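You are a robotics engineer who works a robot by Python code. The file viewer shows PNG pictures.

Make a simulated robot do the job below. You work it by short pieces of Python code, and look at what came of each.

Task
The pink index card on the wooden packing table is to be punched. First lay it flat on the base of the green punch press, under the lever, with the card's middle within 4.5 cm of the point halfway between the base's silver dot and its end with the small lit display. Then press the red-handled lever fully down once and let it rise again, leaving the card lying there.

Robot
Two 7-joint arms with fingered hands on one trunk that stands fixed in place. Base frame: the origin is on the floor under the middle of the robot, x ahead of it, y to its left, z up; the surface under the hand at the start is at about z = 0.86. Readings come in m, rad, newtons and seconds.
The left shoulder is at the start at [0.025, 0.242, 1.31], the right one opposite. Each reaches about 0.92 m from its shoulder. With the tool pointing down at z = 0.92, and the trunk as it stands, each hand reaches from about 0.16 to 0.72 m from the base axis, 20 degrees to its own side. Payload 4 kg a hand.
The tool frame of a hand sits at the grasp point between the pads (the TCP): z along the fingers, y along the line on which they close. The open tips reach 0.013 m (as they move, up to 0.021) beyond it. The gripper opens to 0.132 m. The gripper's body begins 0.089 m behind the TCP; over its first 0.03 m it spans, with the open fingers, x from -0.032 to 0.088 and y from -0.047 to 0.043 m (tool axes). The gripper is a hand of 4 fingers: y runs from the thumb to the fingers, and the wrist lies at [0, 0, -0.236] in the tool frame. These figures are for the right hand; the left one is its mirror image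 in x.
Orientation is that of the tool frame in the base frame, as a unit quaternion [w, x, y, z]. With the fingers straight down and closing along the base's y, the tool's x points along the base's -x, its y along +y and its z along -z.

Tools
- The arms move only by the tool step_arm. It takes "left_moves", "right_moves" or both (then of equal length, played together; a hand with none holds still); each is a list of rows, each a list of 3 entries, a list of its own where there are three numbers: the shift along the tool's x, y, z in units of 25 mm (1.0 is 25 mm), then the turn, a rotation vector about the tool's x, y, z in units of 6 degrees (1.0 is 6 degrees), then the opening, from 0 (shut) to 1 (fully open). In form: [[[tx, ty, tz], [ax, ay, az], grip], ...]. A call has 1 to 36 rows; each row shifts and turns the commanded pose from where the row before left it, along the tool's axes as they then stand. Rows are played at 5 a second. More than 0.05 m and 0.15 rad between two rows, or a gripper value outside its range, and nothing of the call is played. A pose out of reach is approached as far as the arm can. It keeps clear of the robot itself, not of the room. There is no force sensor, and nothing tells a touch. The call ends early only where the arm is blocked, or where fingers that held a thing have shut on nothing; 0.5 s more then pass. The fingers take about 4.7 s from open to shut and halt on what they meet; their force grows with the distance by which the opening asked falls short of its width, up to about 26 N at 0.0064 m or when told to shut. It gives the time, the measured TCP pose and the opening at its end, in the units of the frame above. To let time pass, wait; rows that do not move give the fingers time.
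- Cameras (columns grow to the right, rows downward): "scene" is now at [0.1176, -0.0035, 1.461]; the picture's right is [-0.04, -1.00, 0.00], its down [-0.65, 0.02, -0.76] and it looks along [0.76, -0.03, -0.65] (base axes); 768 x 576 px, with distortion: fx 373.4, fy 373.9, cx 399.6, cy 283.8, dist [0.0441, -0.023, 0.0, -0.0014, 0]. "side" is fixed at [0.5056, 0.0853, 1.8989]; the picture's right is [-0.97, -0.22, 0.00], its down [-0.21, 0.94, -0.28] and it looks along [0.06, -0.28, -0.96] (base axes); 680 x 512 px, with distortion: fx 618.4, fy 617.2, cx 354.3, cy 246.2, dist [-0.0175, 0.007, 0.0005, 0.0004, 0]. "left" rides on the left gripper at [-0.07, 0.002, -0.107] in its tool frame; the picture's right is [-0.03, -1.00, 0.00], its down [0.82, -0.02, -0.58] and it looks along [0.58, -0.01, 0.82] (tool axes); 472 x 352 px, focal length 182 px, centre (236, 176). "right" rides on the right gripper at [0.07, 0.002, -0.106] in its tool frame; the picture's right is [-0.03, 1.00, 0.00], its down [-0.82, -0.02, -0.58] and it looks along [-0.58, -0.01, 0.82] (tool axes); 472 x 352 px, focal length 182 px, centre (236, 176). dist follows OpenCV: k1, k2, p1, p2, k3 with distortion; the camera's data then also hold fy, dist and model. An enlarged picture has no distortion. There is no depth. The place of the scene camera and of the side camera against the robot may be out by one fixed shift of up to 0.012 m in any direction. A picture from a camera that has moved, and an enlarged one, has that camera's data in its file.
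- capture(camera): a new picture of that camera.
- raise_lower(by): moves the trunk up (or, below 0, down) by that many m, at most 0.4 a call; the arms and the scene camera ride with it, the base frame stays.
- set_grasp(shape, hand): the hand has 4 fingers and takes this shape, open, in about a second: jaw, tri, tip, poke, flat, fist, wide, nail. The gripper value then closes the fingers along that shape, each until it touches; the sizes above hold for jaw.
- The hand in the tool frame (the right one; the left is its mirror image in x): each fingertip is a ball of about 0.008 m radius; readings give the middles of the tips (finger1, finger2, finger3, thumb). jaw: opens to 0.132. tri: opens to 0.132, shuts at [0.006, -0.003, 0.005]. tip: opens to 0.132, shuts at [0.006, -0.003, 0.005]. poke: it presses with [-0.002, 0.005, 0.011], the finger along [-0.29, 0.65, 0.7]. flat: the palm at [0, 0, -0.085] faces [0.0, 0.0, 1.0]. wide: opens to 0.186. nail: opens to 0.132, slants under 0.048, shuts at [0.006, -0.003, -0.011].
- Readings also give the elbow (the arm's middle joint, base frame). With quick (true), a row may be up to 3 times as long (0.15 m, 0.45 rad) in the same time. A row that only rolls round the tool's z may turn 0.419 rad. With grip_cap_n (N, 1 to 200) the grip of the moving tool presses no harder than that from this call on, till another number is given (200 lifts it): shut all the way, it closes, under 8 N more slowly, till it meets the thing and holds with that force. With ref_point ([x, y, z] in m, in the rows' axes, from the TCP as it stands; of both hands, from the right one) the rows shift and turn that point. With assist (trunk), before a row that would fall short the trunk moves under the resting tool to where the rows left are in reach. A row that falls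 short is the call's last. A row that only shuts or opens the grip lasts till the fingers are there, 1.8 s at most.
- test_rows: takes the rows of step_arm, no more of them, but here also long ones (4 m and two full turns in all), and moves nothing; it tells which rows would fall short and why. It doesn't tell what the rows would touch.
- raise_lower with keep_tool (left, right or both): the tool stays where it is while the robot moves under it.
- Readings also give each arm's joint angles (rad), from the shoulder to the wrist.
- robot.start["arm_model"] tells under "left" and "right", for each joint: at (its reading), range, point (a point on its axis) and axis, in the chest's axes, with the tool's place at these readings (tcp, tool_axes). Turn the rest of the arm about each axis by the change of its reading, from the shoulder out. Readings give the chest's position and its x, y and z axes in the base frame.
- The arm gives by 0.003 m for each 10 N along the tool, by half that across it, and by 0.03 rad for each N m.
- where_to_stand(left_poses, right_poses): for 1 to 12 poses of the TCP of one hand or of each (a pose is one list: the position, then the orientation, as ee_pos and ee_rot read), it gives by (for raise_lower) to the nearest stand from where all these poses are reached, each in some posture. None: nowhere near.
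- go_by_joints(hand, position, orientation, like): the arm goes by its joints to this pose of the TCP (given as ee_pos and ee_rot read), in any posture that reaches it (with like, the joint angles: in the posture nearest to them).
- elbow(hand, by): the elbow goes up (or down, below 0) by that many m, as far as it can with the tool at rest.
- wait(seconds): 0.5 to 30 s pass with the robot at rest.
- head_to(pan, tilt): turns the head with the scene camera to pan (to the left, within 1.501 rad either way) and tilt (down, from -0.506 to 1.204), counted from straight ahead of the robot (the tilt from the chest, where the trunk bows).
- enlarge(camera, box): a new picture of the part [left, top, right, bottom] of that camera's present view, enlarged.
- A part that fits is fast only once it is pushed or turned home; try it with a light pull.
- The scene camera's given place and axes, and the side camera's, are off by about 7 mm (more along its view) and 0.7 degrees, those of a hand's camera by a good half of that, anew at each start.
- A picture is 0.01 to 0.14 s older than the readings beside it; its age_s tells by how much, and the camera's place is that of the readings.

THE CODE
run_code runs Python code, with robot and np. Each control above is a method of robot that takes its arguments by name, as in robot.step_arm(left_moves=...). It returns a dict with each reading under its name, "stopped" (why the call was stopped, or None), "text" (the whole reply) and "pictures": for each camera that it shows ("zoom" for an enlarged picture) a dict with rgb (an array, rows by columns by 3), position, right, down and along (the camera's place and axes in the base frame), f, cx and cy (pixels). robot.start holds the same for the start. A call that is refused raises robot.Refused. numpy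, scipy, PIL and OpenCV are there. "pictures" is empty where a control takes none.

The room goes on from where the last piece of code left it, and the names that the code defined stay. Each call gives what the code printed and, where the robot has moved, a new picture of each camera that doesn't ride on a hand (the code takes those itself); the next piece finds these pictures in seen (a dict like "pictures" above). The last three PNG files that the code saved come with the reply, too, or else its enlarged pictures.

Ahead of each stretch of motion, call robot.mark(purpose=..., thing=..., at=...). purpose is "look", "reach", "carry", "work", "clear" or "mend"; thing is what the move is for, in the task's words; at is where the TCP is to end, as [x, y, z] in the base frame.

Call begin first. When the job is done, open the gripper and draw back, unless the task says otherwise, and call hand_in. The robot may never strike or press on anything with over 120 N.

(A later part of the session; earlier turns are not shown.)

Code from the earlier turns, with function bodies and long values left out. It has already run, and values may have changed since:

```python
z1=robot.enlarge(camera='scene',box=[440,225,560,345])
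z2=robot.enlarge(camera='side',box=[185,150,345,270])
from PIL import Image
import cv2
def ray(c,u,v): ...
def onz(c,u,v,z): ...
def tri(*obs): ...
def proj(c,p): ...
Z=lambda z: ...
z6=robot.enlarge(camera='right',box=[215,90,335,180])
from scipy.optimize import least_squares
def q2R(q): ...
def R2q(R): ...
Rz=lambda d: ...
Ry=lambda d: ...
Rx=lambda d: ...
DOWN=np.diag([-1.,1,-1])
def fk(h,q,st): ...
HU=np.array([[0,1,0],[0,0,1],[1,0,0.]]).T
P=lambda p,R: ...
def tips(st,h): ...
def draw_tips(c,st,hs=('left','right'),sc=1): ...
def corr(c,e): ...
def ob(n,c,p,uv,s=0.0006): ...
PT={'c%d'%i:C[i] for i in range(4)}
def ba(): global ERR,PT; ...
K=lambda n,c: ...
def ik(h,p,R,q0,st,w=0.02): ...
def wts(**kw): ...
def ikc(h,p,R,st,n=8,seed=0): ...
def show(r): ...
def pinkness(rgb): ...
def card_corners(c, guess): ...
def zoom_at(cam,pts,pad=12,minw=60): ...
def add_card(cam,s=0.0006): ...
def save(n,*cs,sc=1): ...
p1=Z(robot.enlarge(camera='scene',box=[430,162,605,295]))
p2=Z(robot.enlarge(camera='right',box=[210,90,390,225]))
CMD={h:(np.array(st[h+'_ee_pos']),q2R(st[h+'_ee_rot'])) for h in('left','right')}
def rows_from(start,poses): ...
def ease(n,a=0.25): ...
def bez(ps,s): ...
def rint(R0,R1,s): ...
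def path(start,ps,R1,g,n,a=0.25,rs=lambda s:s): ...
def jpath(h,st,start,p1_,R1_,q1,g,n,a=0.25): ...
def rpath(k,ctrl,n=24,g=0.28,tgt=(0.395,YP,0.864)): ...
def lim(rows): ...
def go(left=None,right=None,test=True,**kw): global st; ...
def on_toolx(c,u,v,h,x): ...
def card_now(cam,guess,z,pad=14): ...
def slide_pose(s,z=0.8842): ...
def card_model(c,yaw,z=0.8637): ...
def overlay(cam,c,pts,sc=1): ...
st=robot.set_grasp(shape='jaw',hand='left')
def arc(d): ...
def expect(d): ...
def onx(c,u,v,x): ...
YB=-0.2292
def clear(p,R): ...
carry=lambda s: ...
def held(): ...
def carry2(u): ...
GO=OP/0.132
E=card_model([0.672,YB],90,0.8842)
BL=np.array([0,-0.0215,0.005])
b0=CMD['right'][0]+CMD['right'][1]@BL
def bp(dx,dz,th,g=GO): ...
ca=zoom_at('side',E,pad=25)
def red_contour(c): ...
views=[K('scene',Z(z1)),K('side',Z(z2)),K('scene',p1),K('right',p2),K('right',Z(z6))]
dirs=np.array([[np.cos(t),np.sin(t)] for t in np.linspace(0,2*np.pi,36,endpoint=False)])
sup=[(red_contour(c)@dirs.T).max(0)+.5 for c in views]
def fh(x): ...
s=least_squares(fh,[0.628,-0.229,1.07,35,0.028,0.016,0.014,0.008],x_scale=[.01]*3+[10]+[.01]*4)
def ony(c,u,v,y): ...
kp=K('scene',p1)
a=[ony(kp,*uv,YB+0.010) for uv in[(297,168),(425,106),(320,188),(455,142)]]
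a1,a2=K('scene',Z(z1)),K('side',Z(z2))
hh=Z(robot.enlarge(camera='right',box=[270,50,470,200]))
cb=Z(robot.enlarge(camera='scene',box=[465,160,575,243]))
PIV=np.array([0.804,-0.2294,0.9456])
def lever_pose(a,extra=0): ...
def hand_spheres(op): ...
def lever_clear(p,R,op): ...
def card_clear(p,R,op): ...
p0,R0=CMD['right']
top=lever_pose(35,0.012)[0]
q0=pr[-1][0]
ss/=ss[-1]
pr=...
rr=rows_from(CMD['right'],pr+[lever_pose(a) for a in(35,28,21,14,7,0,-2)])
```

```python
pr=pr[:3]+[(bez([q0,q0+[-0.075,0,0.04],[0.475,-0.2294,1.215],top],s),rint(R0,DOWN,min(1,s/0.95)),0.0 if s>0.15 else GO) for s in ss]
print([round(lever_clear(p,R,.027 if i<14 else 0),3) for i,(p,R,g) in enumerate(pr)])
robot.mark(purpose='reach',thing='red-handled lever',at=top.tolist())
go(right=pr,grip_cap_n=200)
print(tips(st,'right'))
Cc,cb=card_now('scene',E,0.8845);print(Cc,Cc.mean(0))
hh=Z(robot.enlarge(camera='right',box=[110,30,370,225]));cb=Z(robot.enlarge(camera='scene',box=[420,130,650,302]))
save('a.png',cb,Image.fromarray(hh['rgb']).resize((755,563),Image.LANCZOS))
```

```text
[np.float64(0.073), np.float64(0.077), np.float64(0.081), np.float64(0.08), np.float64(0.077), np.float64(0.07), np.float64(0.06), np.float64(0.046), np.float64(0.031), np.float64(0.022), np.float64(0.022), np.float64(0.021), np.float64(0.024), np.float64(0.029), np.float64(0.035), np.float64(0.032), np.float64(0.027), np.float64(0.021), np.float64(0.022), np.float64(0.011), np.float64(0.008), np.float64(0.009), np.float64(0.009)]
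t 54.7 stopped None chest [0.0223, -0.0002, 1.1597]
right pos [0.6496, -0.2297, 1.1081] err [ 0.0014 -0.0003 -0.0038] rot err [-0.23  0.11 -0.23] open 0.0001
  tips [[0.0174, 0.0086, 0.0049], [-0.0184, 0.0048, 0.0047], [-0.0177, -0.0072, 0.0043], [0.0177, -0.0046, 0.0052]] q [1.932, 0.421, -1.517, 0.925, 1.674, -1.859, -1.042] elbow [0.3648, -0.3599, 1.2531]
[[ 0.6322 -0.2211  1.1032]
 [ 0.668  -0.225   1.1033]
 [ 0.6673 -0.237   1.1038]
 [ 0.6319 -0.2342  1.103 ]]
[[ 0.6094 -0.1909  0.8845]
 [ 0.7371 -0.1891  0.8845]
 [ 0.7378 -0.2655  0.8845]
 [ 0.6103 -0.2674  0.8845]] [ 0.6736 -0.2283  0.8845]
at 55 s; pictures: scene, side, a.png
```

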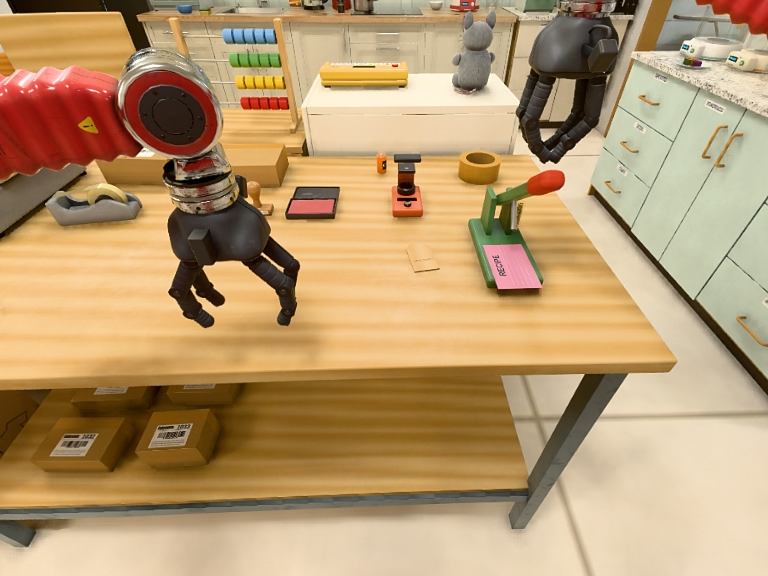

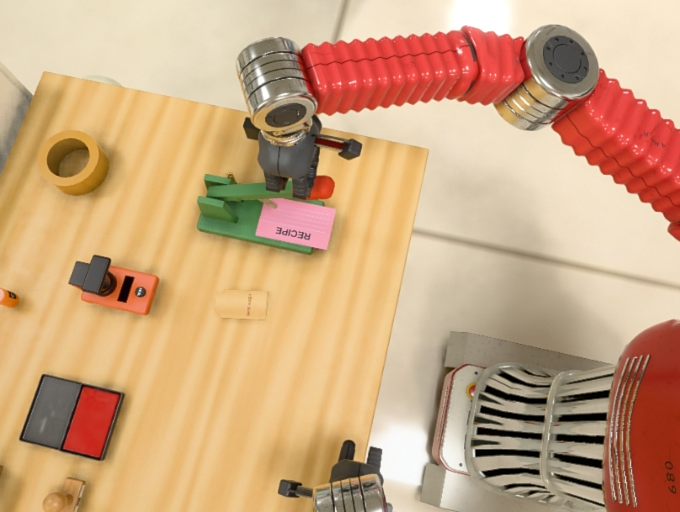

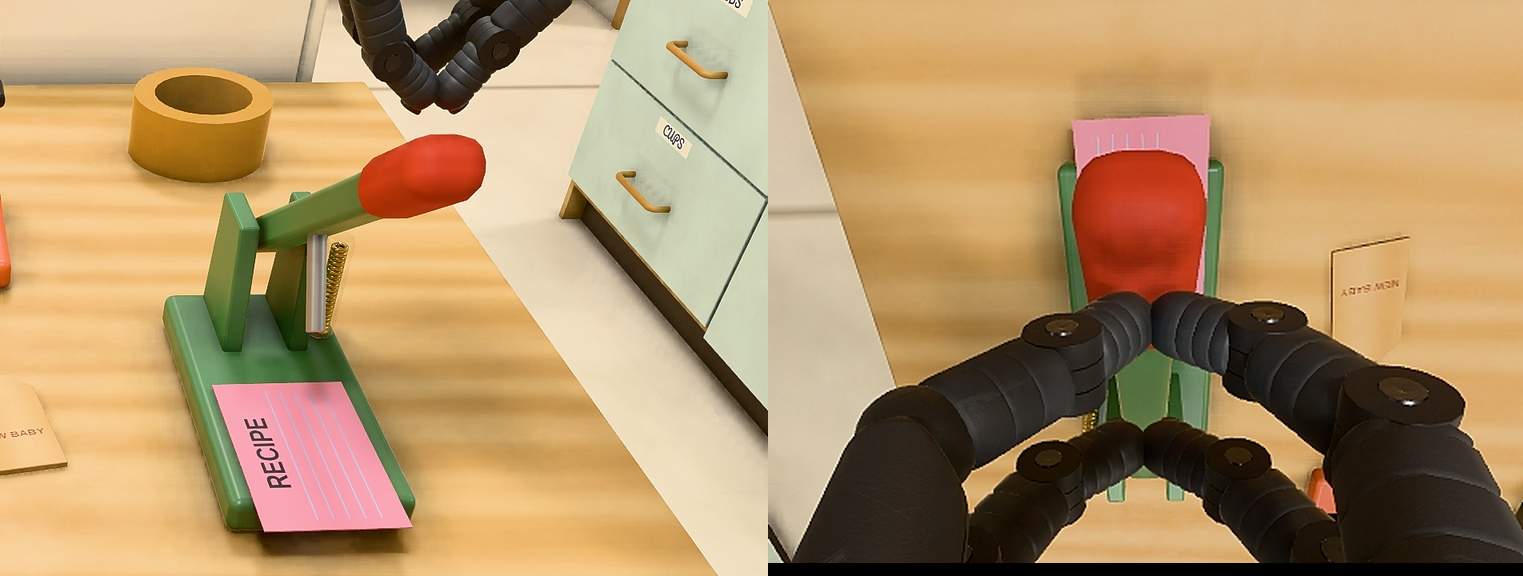

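```python
PIV[1]=-0.2305
robot.mark(purpose='work',thing='red-handled lever',at=lever_pose(0)[0].tolist())
pr=[lever_pose(35,0.009),lever_pose(35,0.003)]
ss=np.cumsum(np.minimum(1,np.minimum((np.arange(15)+3)/4,(15-np.arange(15)-.5)/5)));ss/=ss[-1]
pr+=[lever_pose(35*(1-s)) for s in ss]
go(right=pr)
def look():
    cb=Z(robot.enlarge(camera='scene',box=[440,175,620,310]));cp=zoom_at('scene',[[0.722,-0.229,0.89]],minw=40);ca=Z(robot.enlarge(camera='side',box=[185,150,365,285]))
    save('a.png',overlay('scene',cb,Cc),overlay('scene',cp,[[0.722+0.005*np.cos(t),-0.2293+0.005*np.sin(t),0.8845] for t in np.linspace(0,6.28,20)]));save('b.png',ca)
    return cb,cp,ca
L1=look()
```

```text
t 58.2 stopped None chest [0.0219, -0.0001, 1.1602]
right pos [0.5953, -0.23, 0.9737] err [0.0013 0.0005 0.0005] rot err [-0.11  0.11 -0.34] open 0.0001
  tips [[0.0176, 0.0064, 0.0045], [-0.0177, 0.0039, 0.005], [-0.0174, -0.0053, 0.0044], [0.0177, -0.0023, 0.0037]] q [1.745, 0.658, -1.566, 1.421, 1.632, -1.644, -0.801] elbow [0.3413, -0.4346, 1.186]
at 58 s; pictures: scene, side, a.png, b.png
```

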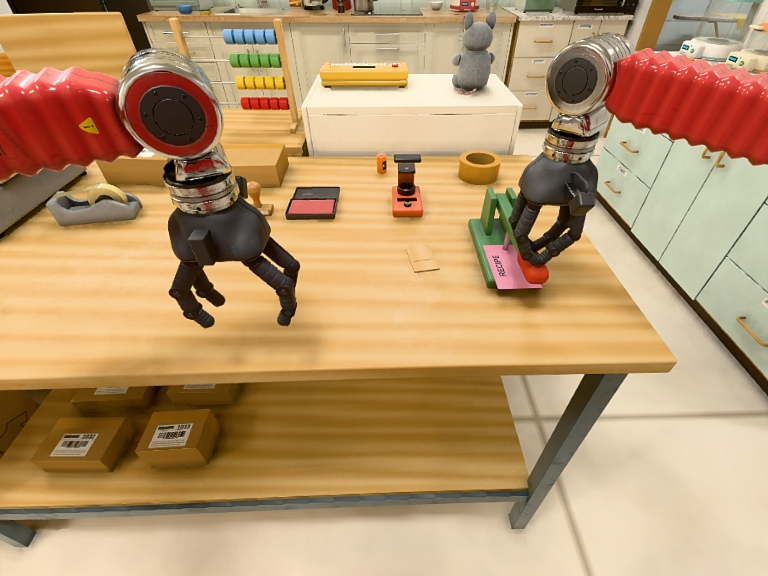

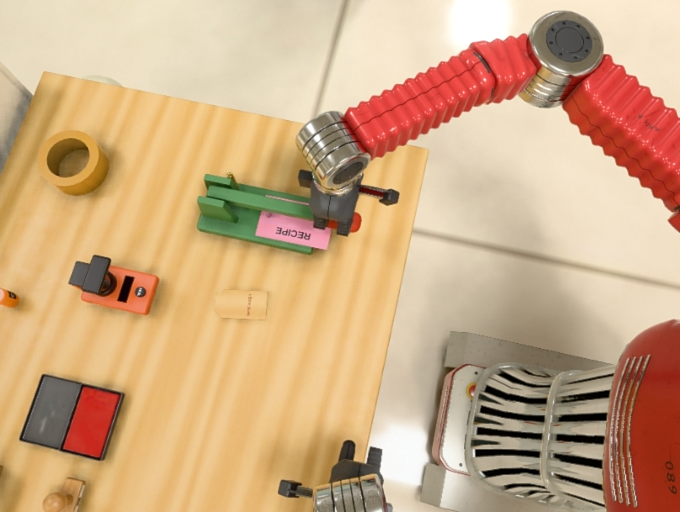

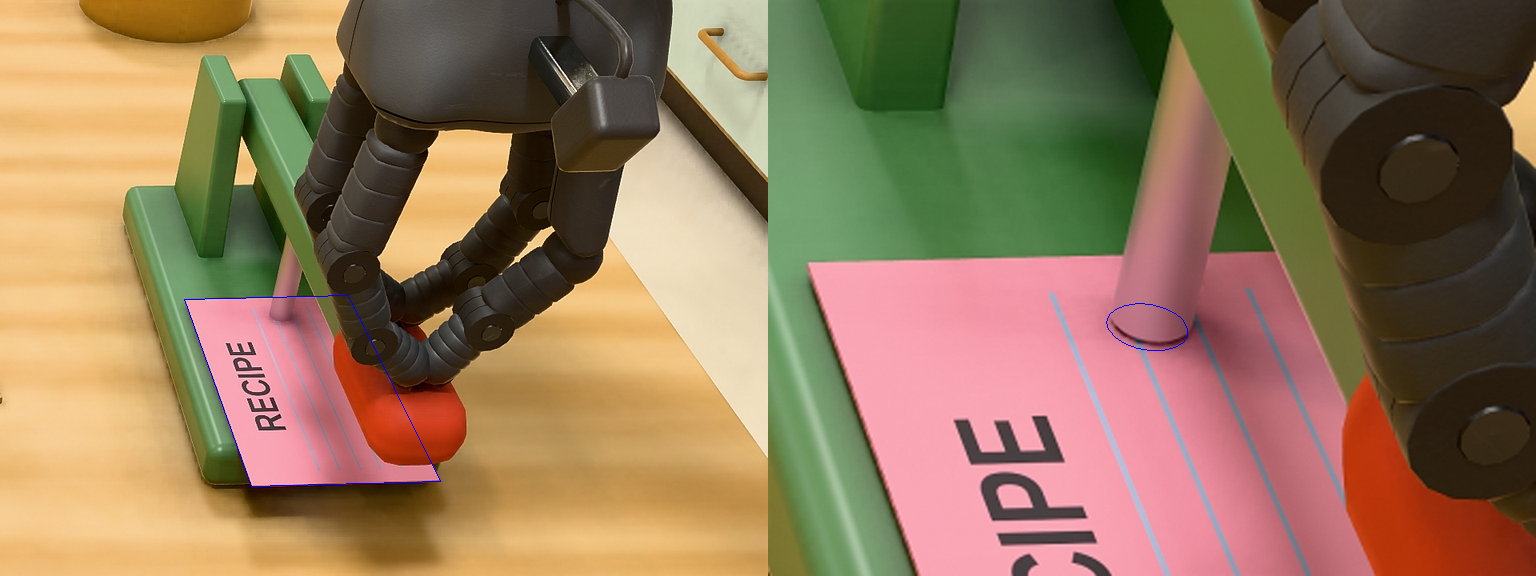

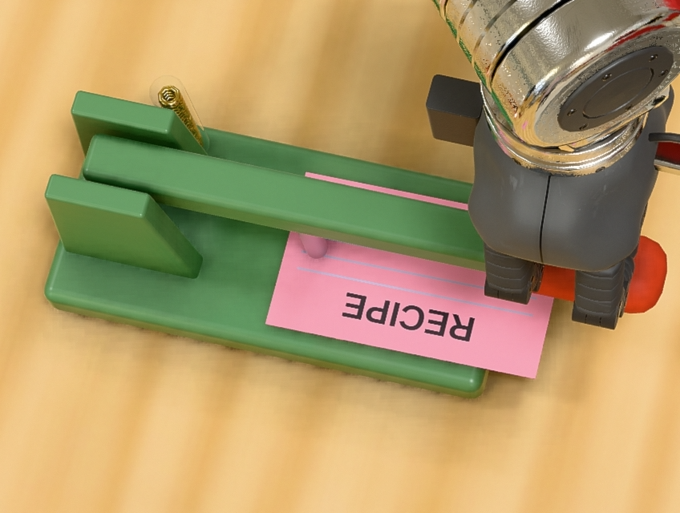

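```python
robot.mark(purpose='work',thing='red-handled lever',at=lever_pose(0,-0.0045)[0].tolist())
go(right=[lever_pose(0,-0.0025),lever_pose(0,-0.0045)])
L2=look()
hh=Z(robot.enlarge(camera='right',box=[130,40,350,205]));save('b.png',L2[2],Image.fromarray(hh['rgb']).resize((755,563),Image.LANCZOS))
def red_low(c):
    r=c['rgb'].astype(int);m=((r[...,0]>110)&(r[...,0]>2.0*r[...,1])&(r[...,0]>2.5*r[...,2]));m[:380]=0;m[:,:330]=0
    return np.mean([np.nonzero(m[:,u])[0].max() for u in range(395,440)])
print(red_low(L1[0]),red_low(L2[0]),proj(K('scene',L2[0]),[0.565,-0.229,0.934])-proj(K('scene',L2[0]),[0.565,-0.229,0.935]))
```

```text
t 58.9 stopped None chest [0.0215, 0.001, 1.1593]
right pos [0.595, -0.2299, 0.9734] err [0.001  0.0006 0.0047] rot err [-0.23  0.   -0.34] open 0.0001
  tips [[0.0176, 0.0064, 0.0045], [-0.0177, 0.0039, 0.005], [-0.0174, -0.0053, 0.0044], [0.0177, -0.0023, 0.0037]] q [1.744, 0.656, -1.564, 1.421, 1.63, -1.644, -0.801] elbow [0.3413, -0.4346, 1.186]
470.02222222222224 469.0444444444444 [-0.6708  2.0845]
at 59 s; pictures: scene, side, a.png, b.png
```

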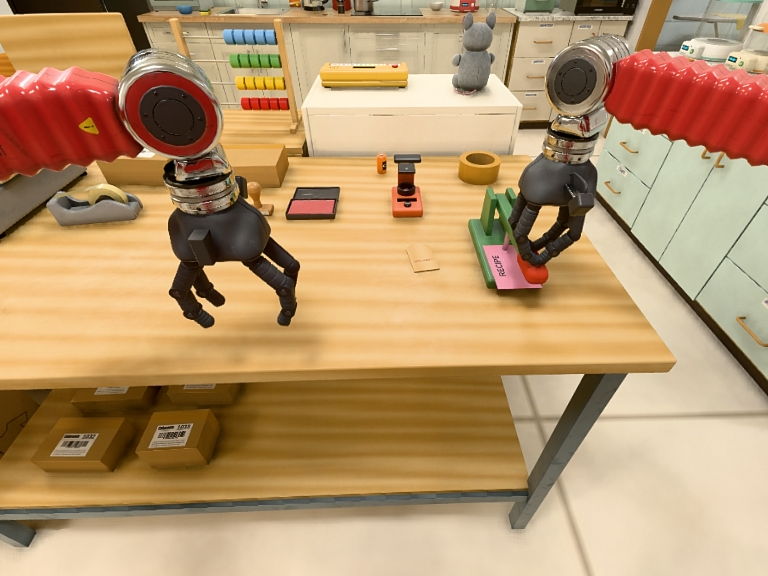

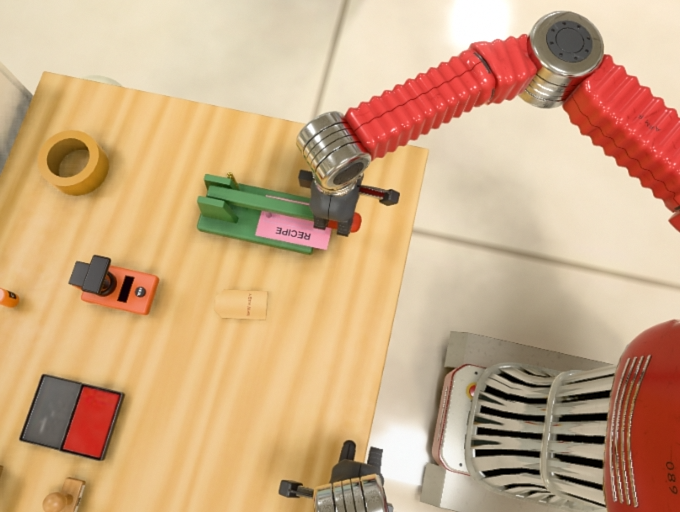

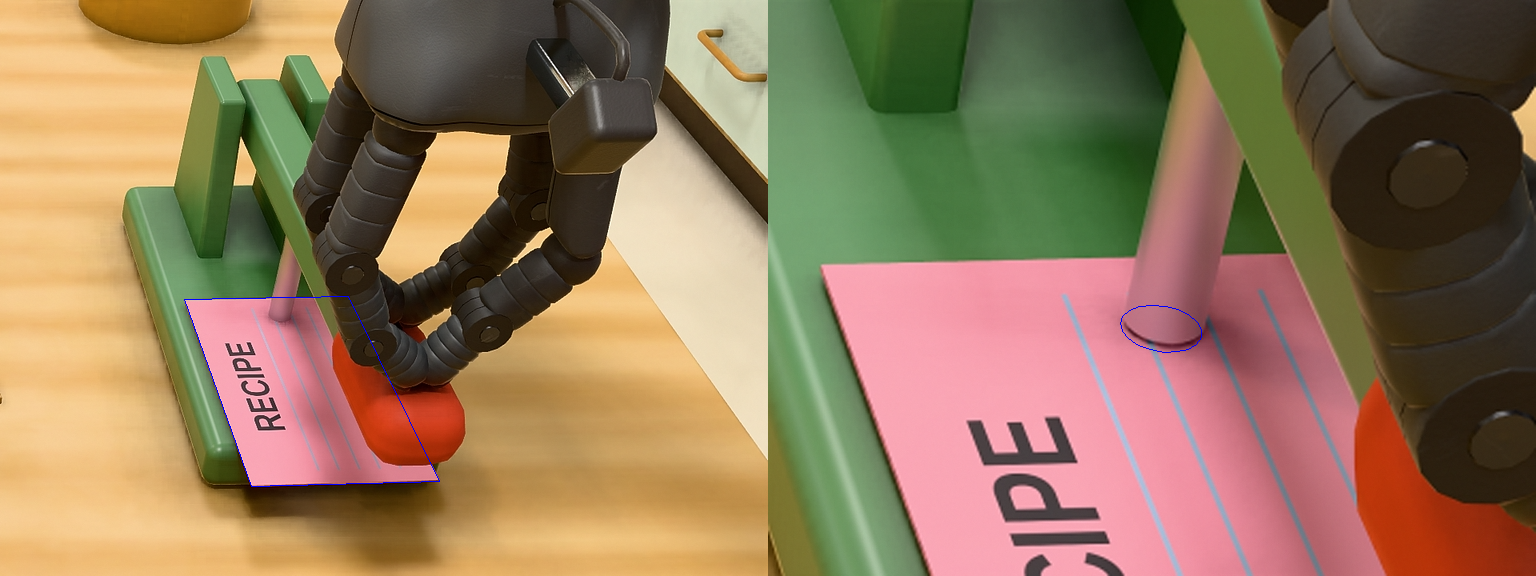

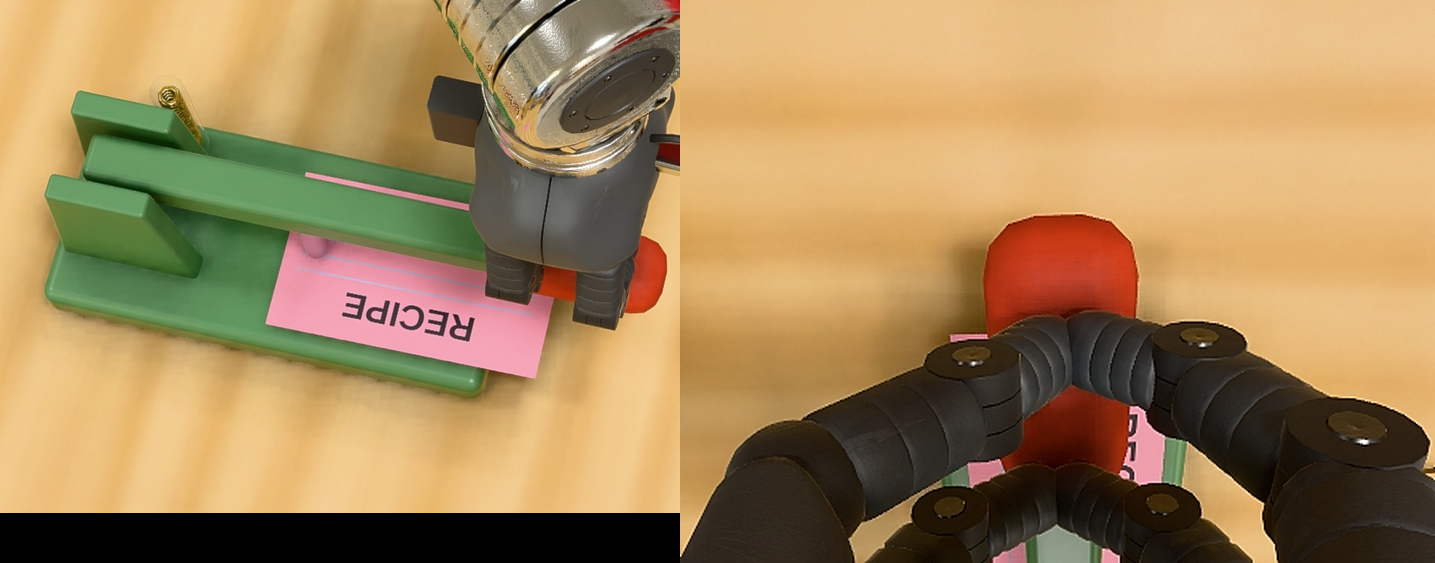

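```python
end=np.array([0.53,-0.29,1.15])
robot.mark(purpose='clear',thing='red-handled lever',at=end.tolist())
ss=np.cumsum(np.minimum(1,(np.arange(12)+1)/3));ss/=ss[-1]
pr=[lever_pose(0,-0.001)]+[lever_pose(35*s) for s in ss]
q0=pr[-1][0]
ss=np.cumsum(np.minimum(1,(12-np.arange(12)-.5)/4));ss/=ss[-1]
pr+=[(bez([q0,q0+[0.015,0,0.045],[0.60,-0.25,1.155],end],s),DOWN,0.0 if i<2 else 1.0) for i,s in enumerate(ss)]
print([round(float(lever_clear(p,R,0.0056*max(0,i-1))),3) for i,(p,R,g) in enumerate(pr[13:])])
go(right=pr)
Cf,cb=card_now('scene',E,0.8845);tg=(PT['dot'][:2]+PT['disp'][:2])/2
print(Cf,Cf.mean(0),tg,np.linalg.norm(Cf.mean(0)[:2]-tg))
cb=Z(robot.enlarge(camera='scene',box=[430,162,605,295]));ca=Z(robot.enlarge(camera='side',box=[185,150,345,270]))
print('handle now/start',red_contour(K('side',ca)).mean(0),red_contour(K('side',Z(z2))).mean(0))
save('a.png',cb,overlay('side',ca,Cf))
```

```text
[0.011, 0.018, 0.022, 0.026, 0.031, 0.037, 0.037, 0.042, 0.052, 0.06, 0.066, 0.068]
t 64.4 stopped None chest [0.0232, -0.0003, 1.1592]
right pos [0.5318, -0.2887, 1.1513] err [0.0018 0.0013 0.0013] rot err [-0.11  0.   -0.23] open 0.1314
  tips [[0.0184, 0.0743, 0.0057], [-0.0172, 0.0732, 0.0068], [-0.018, -0.0737, 0.0057], [0.0183, -0.0731, 0.0047]] q [2.176, 0.792, -1.695, 1.491, 1.918, -1.848, -0.843] elbow [0.2804, -0.4738, 1.2883]
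[[ 0.6092 -0.1908  0.8845]
 [ 0.737  -0.189   0.8845]
 [ 0.7378 -0.2654  0.8845]
 [ 0.6103 -0.2672  0.8845]] [ 0.6736 -0.2281  0.8845] [ 0.6766 -0.2291] 0.0032015564677571125
handle now/start [545.0648 162.2484] [544.7093 162.2516]
at 64 s; pictures: scene, side, a.png
```

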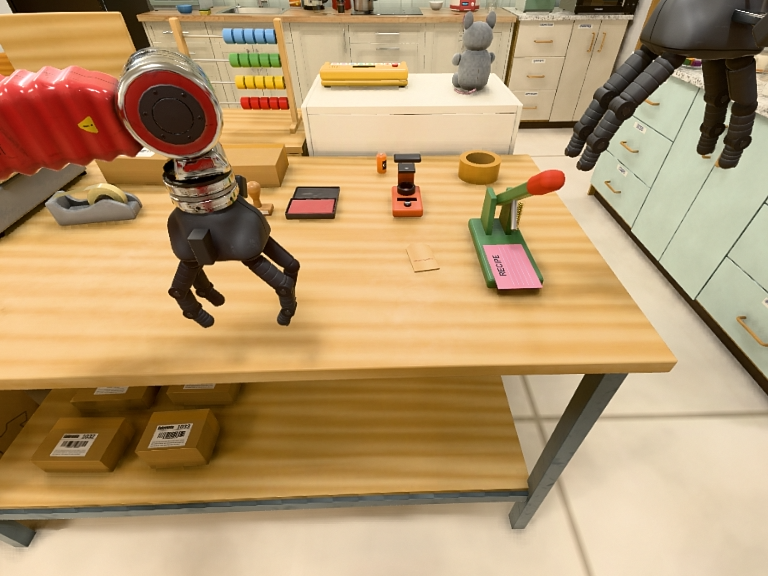

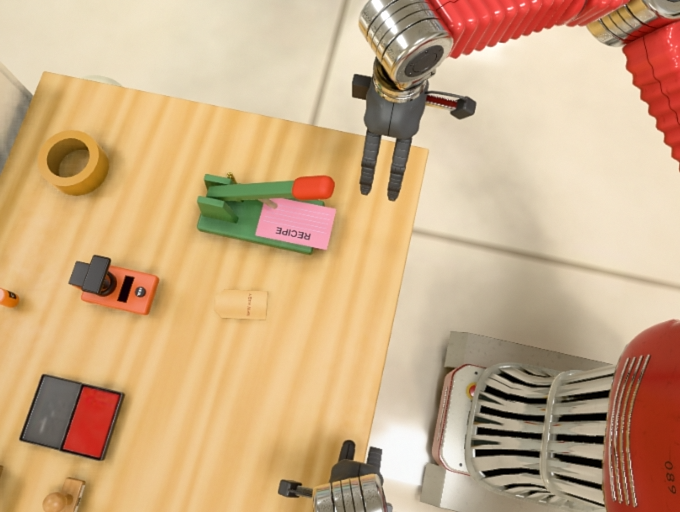

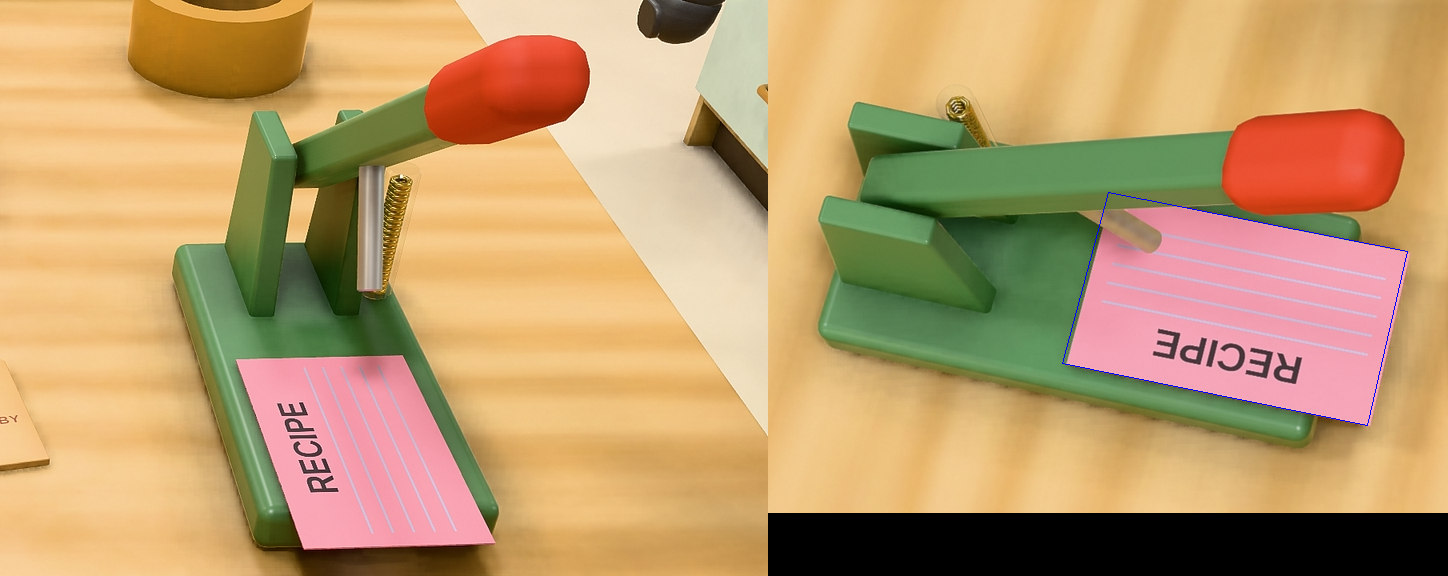

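Request:
hand_in()

```text
Handed in.
```

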